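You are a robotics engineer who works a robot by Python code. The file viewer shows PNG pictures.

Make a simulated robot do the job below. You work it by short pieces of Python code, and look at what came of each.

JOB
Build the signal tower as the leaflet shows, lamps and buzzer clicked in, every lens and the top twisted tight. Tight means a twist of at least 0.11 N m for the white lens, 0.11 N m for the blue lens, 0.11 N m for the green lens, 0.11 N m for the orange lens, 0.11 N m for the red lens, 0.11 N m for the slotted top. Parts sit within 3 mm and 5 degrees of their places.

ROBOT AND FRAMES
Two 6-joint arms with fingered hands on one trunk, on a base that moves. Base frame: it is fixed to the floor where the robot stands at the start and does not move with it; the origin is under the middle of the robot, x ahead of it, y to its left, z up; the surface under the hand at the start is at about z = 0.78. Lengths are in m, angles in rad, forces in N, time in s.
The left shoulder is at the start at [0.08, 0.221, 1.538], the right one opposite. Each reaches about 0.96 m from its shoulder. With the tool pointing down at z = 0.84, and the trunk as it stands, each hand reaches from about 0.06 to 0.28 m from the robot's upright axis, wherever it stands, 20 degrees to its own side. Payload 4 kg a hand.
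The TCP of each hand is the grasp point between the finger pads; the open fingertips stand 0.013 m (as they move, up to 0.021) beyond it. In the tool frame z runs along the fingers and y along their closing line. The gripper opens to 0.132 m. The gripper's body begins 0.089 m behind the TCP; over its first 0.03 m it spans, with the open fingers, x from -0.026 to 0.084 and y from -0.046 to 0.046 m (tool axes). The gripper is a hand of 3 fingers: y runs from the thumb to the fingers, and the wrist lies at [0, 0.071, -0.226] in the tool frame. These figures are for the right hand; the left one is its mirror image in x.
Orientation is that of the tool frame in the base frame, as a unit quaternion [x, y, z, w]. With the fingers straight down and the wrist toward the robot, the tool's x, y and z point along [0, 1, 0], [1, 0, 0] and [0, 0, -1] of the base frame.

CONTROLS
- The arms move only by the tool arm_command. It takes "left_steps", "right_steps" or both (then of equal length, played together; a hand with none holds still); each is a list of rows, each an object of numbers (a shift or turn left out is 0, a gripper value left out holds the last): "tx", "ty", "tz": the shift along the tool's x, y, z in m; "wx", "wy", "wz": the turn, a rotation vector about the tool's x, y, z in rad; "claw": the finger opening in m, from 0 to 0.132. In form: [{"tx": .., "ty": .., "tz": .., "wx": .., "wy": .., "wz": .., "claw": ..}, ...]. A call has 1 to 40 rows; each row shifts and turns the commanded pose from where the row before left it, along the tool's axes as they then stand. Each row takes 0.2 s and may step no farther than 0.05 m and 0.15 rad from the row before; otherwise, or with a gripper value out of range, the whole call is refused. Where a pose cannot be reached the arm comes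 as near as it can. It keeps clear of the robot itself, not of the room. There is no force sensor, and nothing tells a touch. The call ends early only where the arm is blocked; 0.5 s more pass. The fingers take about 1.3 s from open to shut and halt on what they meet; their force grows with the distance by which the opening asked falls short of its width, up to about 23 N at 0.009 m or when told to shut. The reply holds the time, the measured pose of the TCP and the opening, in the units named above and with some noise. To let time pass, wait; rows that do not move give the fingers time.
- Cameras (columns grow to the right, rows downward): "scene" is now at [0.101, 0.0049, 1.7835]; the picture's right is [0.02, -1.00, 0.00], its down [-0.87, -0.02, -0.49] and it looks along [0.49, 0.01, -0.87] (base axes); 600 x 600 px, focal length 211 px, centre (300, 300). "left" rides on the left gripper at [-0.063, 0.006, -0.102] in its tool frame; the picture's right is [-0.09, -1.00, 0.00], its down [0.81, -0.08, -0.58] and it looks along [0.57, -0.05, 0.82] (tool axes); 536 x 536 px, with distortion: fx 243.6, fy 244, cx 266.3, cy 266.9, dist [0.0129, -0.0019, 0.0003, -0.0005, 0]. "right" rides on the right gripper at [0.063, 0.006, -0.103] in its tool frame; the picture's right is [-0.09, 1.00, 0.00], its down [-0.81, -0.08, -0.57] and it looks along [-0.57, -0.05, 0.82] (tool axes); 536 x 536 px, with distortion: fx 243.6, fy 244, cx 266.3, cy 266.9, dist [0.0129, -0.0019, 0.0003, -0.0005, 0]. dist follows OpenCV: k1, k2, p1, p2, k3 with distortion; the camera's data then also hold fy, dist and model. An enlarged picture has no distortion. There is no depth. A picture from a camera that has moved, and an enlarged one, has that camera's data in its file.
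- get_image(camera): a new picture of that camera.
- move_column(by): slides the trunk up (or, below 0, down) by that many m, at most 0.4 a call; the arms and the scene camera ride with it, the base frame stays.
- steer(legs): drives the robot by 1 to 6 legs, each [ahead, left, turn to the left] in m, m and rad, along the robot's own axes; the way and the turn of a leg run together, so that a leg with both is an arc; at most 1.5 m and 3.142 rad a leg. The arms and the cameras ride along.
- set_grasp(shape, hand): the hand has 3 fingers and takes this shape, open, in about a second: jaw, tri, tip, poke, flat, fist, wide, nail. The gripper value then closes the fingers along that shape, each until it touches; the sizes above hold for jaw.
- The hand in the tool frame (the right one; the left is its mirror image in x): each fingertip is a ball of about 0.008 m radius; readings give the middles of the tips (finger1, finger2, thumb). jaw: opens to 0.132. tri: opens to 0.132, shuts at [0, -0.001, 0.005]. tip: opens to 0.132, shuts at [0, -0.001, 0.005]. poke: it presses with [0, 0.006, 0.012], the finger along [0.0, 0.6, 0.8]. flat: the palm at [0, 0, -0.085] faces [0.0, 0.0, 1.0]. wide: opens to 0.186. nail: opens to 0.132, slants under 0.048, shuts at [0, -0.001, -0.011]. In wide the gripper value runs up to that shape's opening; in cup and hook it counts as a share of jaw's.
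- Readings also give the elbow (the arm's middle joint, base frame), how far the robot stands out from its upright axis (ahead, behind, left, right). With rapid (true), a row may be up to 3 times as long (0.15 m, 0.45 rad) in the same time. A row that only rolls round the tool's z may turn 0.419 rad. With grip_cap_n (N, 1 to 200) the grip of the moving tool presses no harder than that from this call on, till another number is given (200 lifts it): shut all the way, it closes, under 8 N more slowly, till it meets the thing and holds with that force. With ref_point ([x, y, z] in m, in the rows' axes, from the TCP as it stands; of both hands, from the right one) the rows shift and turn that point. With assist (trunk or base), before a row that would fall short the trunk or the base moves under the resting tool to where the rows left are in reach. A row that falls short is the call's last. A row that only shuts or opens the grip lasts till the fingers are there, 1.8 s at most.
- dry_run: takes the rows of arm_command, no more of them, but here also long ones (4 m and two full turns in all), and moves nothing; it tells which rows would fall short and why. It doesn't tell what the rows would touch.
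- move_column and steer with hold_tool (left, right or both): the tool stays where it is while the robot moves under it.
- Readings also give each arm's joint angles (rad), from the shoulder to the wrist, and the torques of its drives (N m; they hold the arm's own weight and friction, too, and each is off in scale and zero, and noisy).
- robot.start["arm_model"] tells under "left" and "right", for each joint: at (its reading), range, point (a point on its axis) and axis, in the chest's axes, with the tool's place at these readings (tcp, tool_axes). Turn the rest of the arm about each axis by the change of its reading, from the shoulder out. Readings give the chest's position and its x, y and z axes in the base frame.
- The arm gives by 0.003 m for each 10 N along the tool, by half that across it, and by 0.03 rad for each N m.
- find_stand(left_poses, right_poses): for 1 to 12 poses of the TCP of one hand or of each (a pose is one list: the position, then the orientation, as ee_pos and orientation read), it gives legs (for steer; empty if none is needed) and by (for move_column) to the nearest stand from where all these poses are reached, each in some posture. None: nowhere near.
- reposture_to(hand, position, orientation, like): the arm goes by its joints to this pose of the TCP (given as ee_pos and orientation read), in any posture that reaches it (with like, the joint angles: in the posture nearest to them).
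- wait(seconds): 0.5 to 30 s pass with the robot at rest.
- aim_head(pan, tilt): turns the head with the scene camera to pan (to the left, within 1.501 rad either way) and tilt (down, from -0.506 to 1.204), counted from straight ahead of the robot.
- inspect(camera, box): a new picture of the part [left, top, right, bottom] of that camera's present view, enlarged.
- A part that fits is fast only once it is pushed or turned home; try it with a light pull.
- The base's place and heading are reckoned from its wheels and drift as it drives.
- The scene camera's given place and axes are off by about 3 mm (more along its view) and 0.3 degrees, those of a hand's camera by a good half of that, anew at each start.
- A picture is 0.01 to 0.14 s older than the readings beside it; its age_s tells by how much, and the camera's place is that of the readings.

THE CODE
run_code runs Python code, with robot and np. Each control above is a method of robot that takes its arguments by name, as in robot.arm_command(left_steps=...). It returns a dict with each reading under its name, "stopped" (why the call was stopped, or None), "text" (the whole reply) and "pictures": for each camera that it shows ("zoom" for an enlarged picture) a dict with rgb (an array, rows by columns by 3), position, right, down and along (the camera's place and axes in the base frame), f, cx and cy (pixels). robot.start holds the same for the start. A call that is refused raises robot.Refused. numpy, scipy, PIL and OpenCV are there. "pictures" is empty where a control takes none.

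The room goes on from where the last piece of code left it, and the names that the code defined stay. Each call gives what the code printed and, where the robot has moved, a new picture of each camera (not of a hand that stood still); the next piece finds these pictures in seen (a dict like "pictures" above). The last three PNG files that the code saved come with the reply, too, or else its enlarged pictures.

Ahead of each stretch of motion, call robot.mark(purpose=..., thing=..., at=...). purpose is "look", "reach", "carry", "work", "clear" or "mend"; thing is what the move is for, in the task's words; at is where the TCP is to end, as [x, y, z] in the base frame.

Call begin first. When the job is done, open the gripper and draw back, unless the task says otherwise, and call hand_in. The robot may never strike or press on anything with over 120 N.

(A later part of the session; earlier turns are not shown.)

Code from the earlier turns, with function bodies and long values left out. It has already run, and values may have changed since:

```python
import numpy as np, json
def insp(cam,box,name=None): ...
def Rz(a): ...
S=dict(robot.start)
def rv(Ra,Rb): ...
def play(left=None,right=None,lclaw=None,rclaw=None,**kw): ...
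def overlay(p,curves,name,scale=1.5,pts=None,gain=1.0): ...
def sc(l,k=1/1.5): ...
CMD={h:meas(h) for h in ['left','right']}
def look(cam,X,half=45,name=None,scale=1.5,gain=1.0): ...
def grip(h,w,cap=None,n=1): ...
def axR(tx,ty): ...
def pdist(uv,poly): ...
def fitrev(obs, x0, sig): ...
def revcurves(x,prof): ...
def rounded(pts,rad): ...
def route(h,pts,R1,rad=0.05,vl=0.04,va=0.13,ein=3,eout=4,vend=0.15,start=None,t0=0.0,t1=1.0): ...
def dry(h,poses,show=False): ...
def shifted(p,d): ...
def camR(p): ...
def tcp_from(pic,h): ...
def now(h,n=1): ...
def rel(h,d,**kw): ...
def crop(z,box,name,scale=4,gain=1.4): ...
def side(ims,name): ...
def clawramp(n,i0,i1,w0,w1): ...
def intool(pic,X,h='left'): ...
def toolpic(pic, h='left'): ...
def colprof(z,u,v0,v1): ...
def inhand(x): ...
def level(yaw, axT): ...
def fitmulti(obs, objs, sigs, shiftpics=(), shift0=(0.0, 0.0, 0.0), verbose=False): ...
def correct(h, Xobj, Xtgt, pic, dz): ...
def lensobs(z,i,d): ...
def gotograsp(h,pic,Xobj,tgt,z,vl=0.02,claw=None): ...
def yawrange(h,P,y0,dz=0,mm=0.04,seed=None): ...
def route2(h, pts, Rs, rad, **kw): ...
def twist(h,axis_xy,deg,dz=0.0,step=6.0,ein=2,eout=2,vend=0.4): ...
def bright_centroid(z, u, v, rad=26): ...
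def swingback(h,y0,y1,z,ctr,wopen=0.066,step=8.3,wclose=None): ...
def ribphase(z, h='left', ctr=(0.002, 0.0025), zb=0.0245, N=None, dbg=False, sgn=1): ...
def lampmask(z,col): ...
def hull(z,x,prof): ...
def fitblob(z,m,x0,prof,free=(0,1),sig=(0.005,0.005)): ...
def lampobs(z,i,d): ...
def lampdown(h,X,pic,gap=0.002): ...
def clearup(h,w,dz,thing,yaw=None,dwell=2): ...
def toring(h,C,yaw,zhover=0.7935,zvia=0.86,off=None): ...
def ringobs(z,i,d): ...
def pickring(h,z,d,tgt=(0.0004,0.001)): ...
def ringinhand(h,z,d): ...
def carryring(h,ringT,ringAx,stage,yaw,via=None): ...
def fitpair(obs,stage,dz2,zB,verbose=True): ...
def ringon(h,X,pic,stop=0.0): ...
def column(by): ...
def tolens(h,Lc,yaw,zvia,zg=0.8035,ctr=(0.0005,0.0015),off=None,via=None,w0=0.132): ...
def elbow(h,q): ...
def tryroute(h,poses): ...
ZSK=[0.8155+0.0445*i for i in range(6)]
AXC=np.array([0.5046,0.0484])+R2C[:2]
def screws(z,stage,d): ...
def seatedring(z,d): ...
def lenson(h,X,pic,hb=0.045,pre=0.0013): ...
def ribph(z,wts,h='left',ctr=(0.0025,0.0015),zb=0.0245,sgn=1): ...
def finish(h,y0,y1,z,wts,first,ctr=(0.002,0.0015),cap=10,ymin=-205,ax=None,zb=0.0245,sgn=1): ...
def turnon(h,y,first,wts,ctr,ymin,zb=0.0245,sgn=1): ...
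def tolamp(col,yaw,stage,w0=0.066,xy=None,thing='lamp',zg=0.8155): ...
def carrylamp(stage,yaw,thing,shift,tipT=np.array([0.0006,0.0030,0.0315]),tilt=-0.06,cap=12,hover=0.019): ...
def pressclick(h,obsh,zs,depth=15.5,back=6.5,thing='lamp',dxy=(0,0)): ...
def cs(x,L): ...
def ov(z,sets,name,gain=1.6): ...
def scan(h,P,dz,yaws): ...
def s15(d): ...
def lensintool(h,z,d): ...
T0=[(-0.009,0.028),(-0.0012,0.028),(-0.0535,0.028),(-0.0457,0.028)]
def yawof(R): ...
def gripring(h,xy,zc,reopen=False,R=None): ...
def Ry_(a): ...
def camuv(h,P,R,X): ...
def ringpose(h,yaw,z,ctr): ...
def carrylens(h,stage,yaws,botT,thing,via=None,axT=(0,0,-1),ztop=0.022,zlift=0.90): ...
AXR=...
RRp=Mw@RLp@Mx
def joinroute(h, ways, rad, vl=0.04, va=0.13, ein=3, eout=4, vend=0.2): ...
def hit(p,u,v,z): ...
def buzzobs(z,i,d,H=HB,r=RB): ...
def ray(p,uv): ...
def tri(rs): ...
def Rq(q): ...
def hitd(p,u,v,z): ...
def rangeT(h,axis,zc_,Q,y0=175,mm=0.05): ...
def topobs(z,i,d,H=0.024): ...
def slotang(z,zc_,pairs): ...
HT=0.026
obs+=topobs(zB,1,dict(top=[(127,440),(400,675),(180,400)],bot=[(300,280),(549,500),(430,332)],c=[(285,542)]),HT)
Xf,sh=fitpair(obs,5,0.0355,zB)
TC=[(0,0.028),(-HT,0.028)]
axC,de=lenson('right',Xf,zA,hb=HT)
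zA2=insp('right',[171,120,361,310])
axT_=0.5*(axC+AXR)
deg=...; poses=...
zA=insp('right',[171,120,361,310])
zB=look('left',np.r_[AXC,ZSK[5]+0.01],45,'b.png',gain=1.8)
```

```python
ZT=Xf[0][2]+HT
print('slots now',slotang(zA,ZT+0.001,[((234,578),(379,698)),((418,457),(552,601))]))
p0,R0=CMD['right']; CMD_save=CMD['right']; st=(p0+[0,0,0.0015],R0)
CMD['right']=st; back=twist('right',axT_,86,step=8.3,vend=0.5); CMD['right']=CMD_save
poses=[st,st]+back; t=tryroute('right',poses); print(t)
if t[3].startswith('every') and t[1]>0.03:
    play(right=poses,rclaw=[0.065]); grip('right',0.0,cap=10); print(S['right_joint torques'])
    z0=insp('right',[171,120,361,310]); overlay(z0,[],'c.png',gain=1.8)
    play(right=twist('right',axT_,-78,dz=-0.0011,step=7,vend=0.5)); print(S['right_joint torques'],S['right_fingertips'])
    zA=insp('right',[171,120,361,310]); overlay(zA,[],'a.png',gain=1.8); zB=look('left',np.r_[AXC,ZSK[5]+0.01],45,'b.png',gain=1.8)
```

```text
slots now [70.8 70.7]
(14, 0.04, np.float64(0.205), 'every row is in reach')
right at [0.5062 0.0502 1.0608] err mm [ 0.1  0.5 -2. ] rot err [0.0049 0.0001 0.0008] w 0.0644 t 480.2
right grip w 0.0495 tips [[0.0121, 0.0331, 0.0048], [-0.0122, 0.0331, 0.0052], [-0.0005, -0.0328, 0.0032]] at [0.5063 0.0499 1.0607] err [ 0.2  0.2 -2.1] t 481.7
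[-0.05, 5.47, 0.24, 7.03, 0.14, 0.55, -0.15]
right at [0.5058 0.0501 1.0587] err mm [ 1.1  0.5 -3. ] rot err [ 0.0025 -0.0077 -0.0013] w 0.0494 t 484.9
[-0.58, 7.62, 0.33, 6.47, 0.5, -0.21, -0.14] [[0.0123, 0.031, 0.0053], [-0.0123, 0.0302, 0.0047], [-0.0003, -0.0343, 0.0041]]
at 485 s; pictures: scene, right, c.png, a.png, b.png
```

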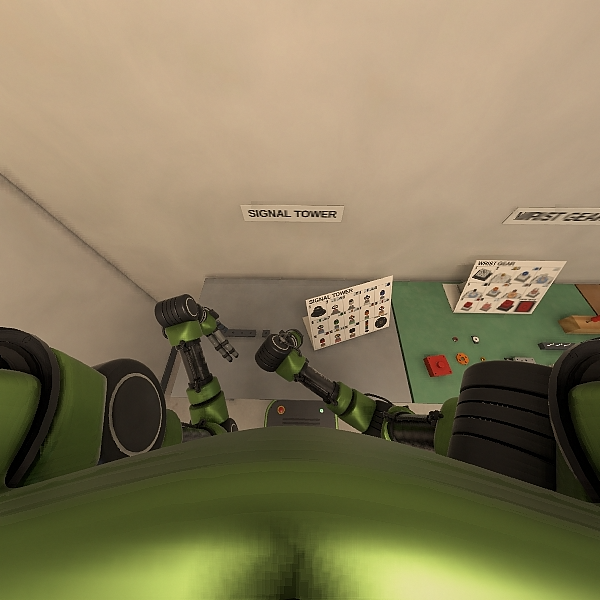

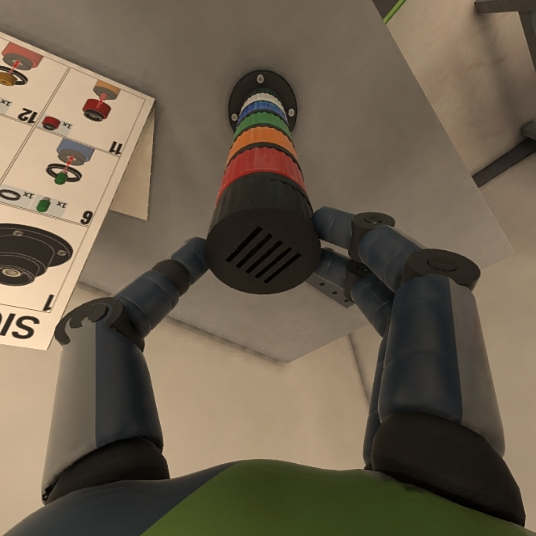

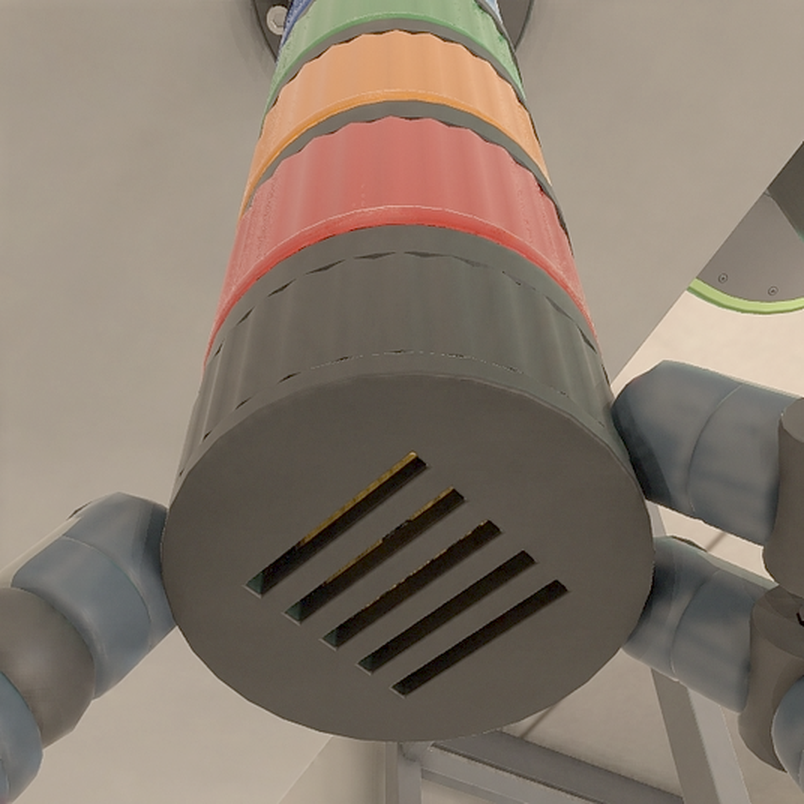

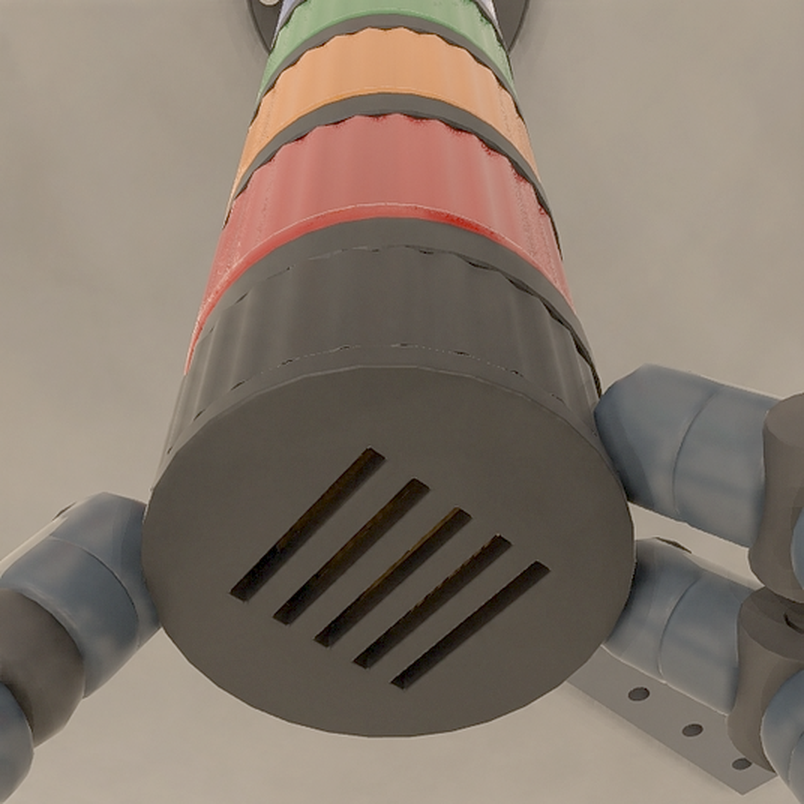

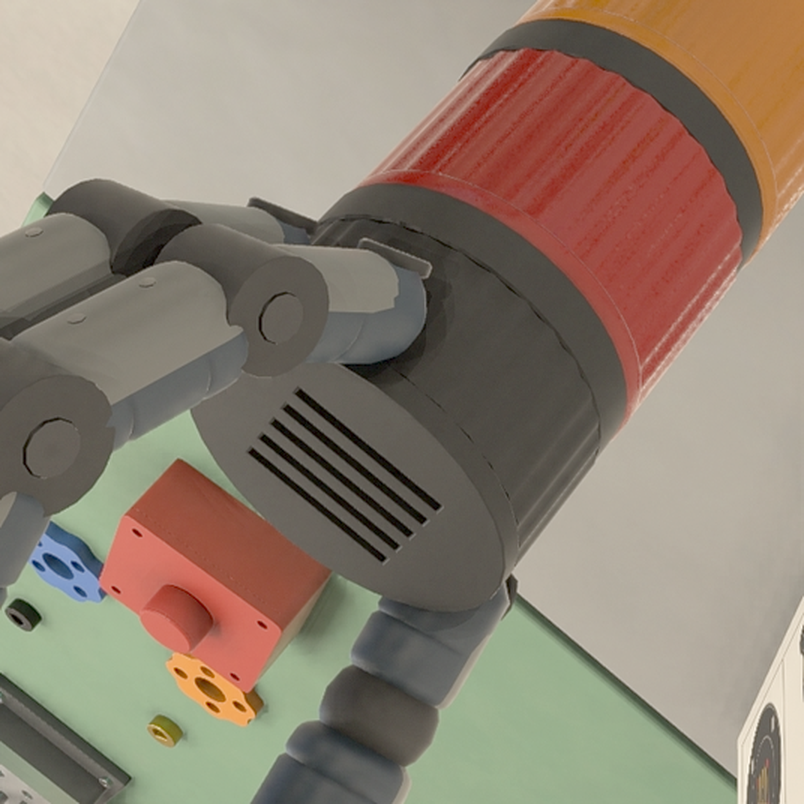

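```python
print('regrip',slotang(z0,ZT,[((245,586),(413,451)),((404,697),(569,590))]),'after',slotang(zA,ZT,[((229,592),(369,447)),((403,690),(550,570))]))
poses=twist('right',axT_,-7,dz=-0.0001,step=4,ein=1,eout=1,vend=1); t=tryroute('right',poses); print(t)
if t[3].startswith('every'):
    play(right=poses); print(S['right_joint torques'],S['right_fingertips'])
    print('yaw err',[round(float((CMD['right'][1]@rv(CMD['right'][1],now('right')[1]))[2]),4) for _ in range(4)])
    zA1=insp('right',[171,120,361,310]); overlay(zA1,[],'a.png',gain=1.8); zB1=look('left',np.r_[AXC,ZSK[5]+0.01],45,'b.png',gain=1.8)
```

```text
regrip [72.6 72.4] after [0.8 0.8]
(2, 0.06, np.float64(0.207), 'every row is in reach')
right at [0.5054 0.0498 1.0595] err mm [ 0.8  0.1 -2.1] rot err [-0.0011 -0.0055  0.0046] w 0.0488 t 485.8
[-0.66, 8.92, -0.11, 6.47, -0.08, -0.08, 0.08] [[0.0123, 0.031, 0.0053], [-0.0123, 0.0302, 0.0047], [-0.0003, -0.0343, 0.0041]]
yaw err [0.0053, 0.0053, 0.0053, 0.0053]
at 486 s; pictures: scene, right, a.png, b.png
```

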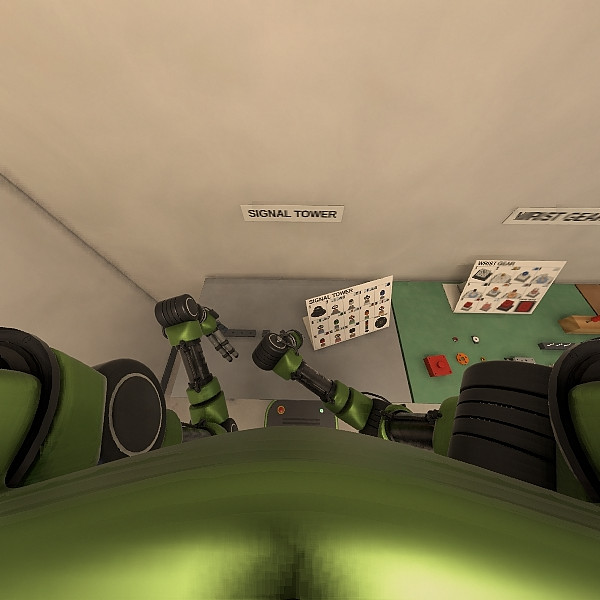

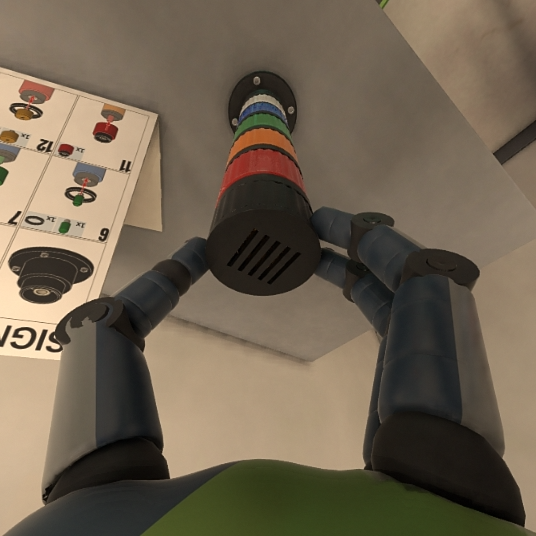

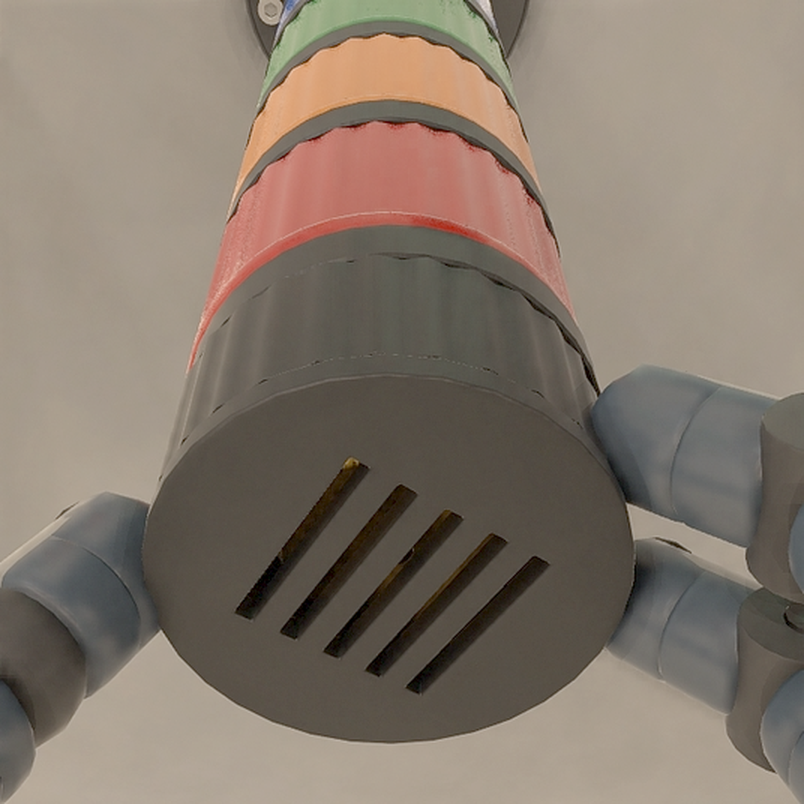

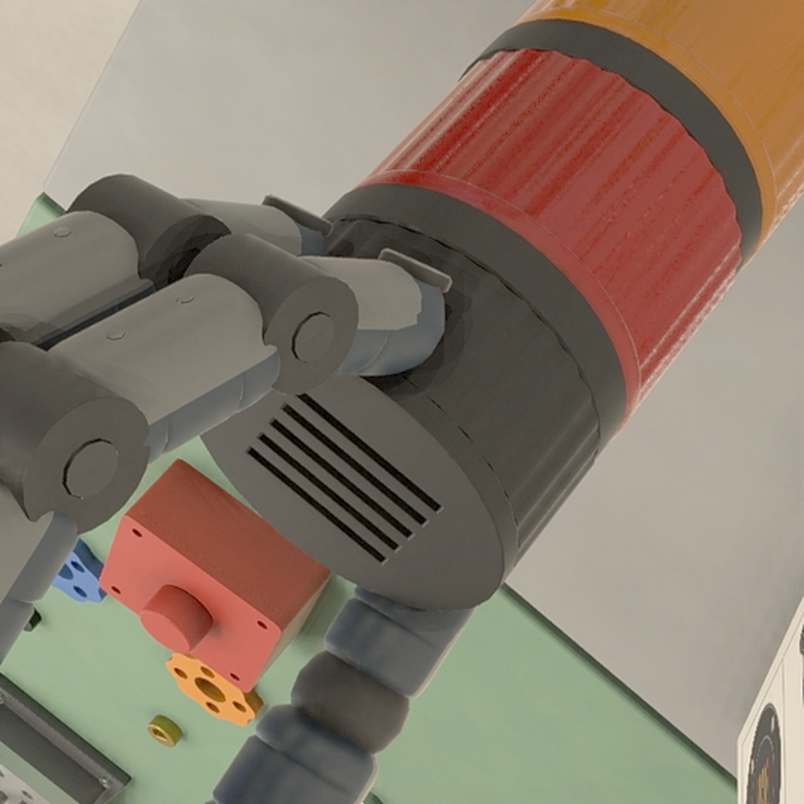

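```python
p0,R0=CMD['right']; Rup=Rz(np.radians(22))@R0
pr=[CMD['right']]*2+joinroute('right',[(np.r_[p0[:2],1.125],Rup),([0.515,-0.157,1.12],RRp)],0.02); t=tryroute('right',pr); print(t)
robot.mark(purpose='clear',thing='slotted top',at=[0.515,-0.157,1.12])
if t[3].startswith('every'):
    play(right=pr,rclaw=[0.07]+[None]*4+[0.085,0.1,0.115,0.132],grip_cap_n=200)
    zF1=look('right',np.r_[AXC,0.95],95,'a.png',gain=1.4); zF2=look('left',np.r_[AXC,0.95],90,'b.png',gain=1.4); zF3=look('scene',np.r_[AXC,0.95],28,'c.png',gain=1.6)
```

```text
(14, 0.06, np.float64(0.208), 'every row is in reach')
right at [ 0.5147 -0.1557  1.1197] err mm [-0.3  1.3 -0.3] rot err [-0.0005 -0.0033  0.0022] w 0.1319 t 490.0
at 490 s; pictures: scene, right, a.png, b.png, c.png
```

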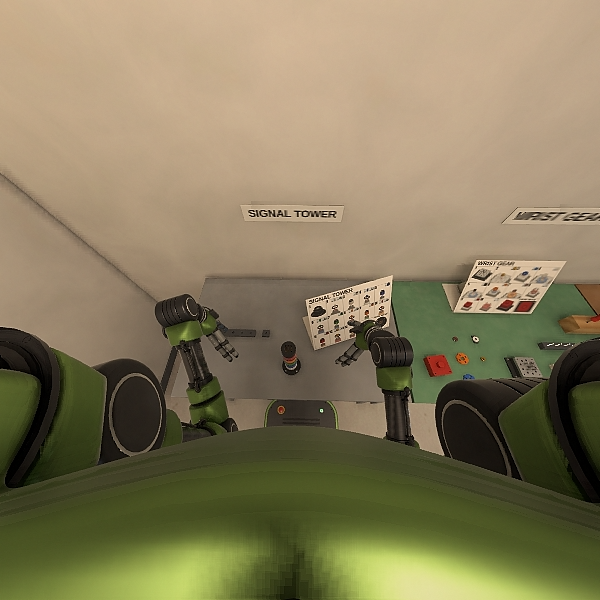

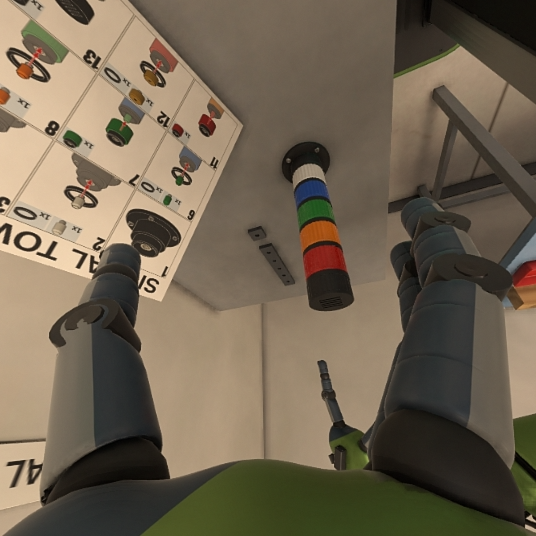

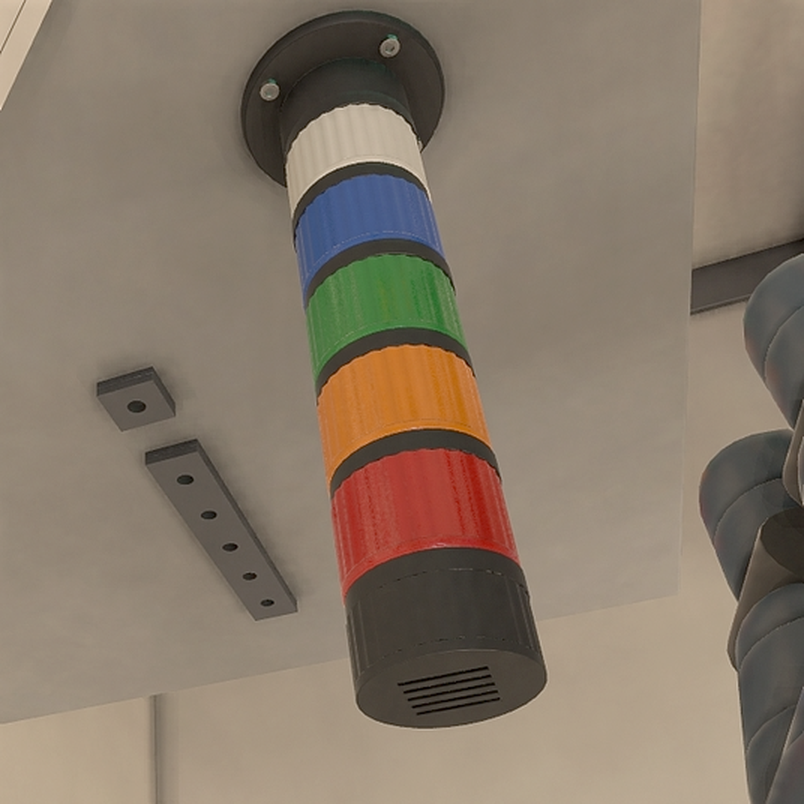

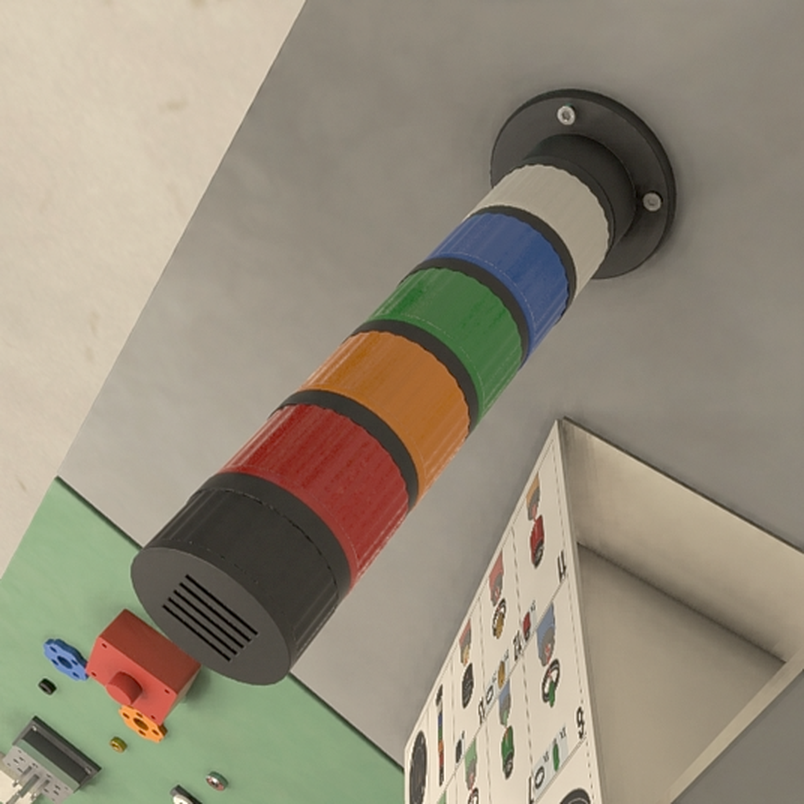

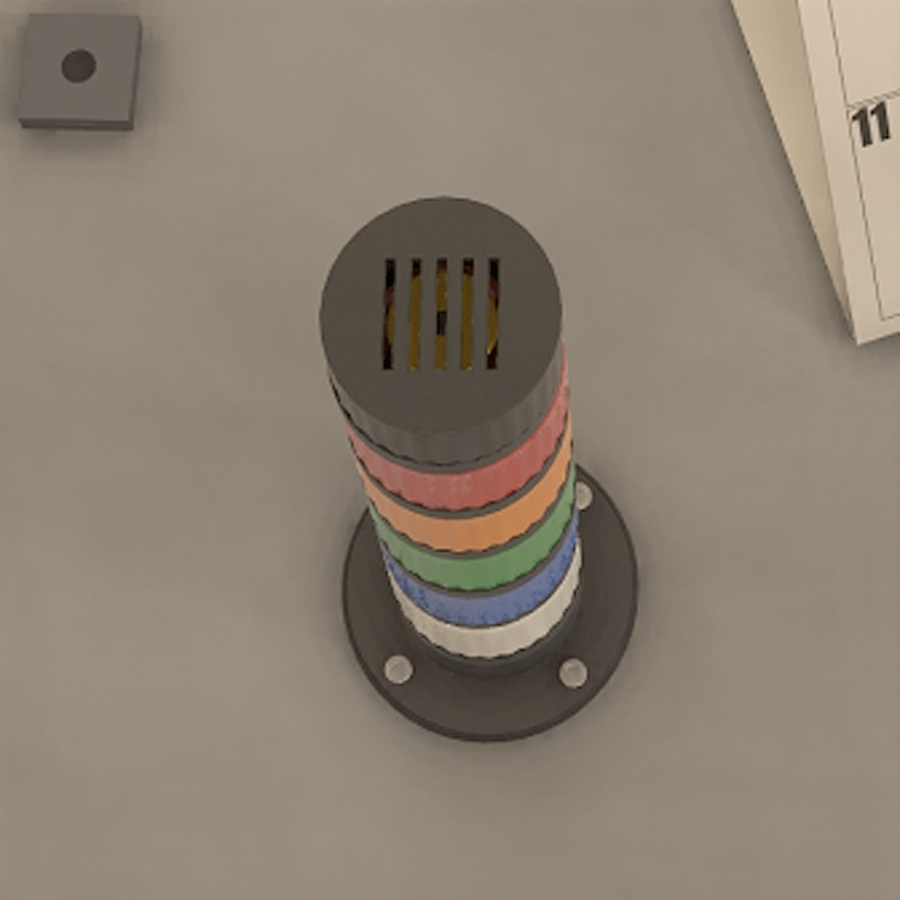

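Request:
hand_in()

```text
Handed in.
```

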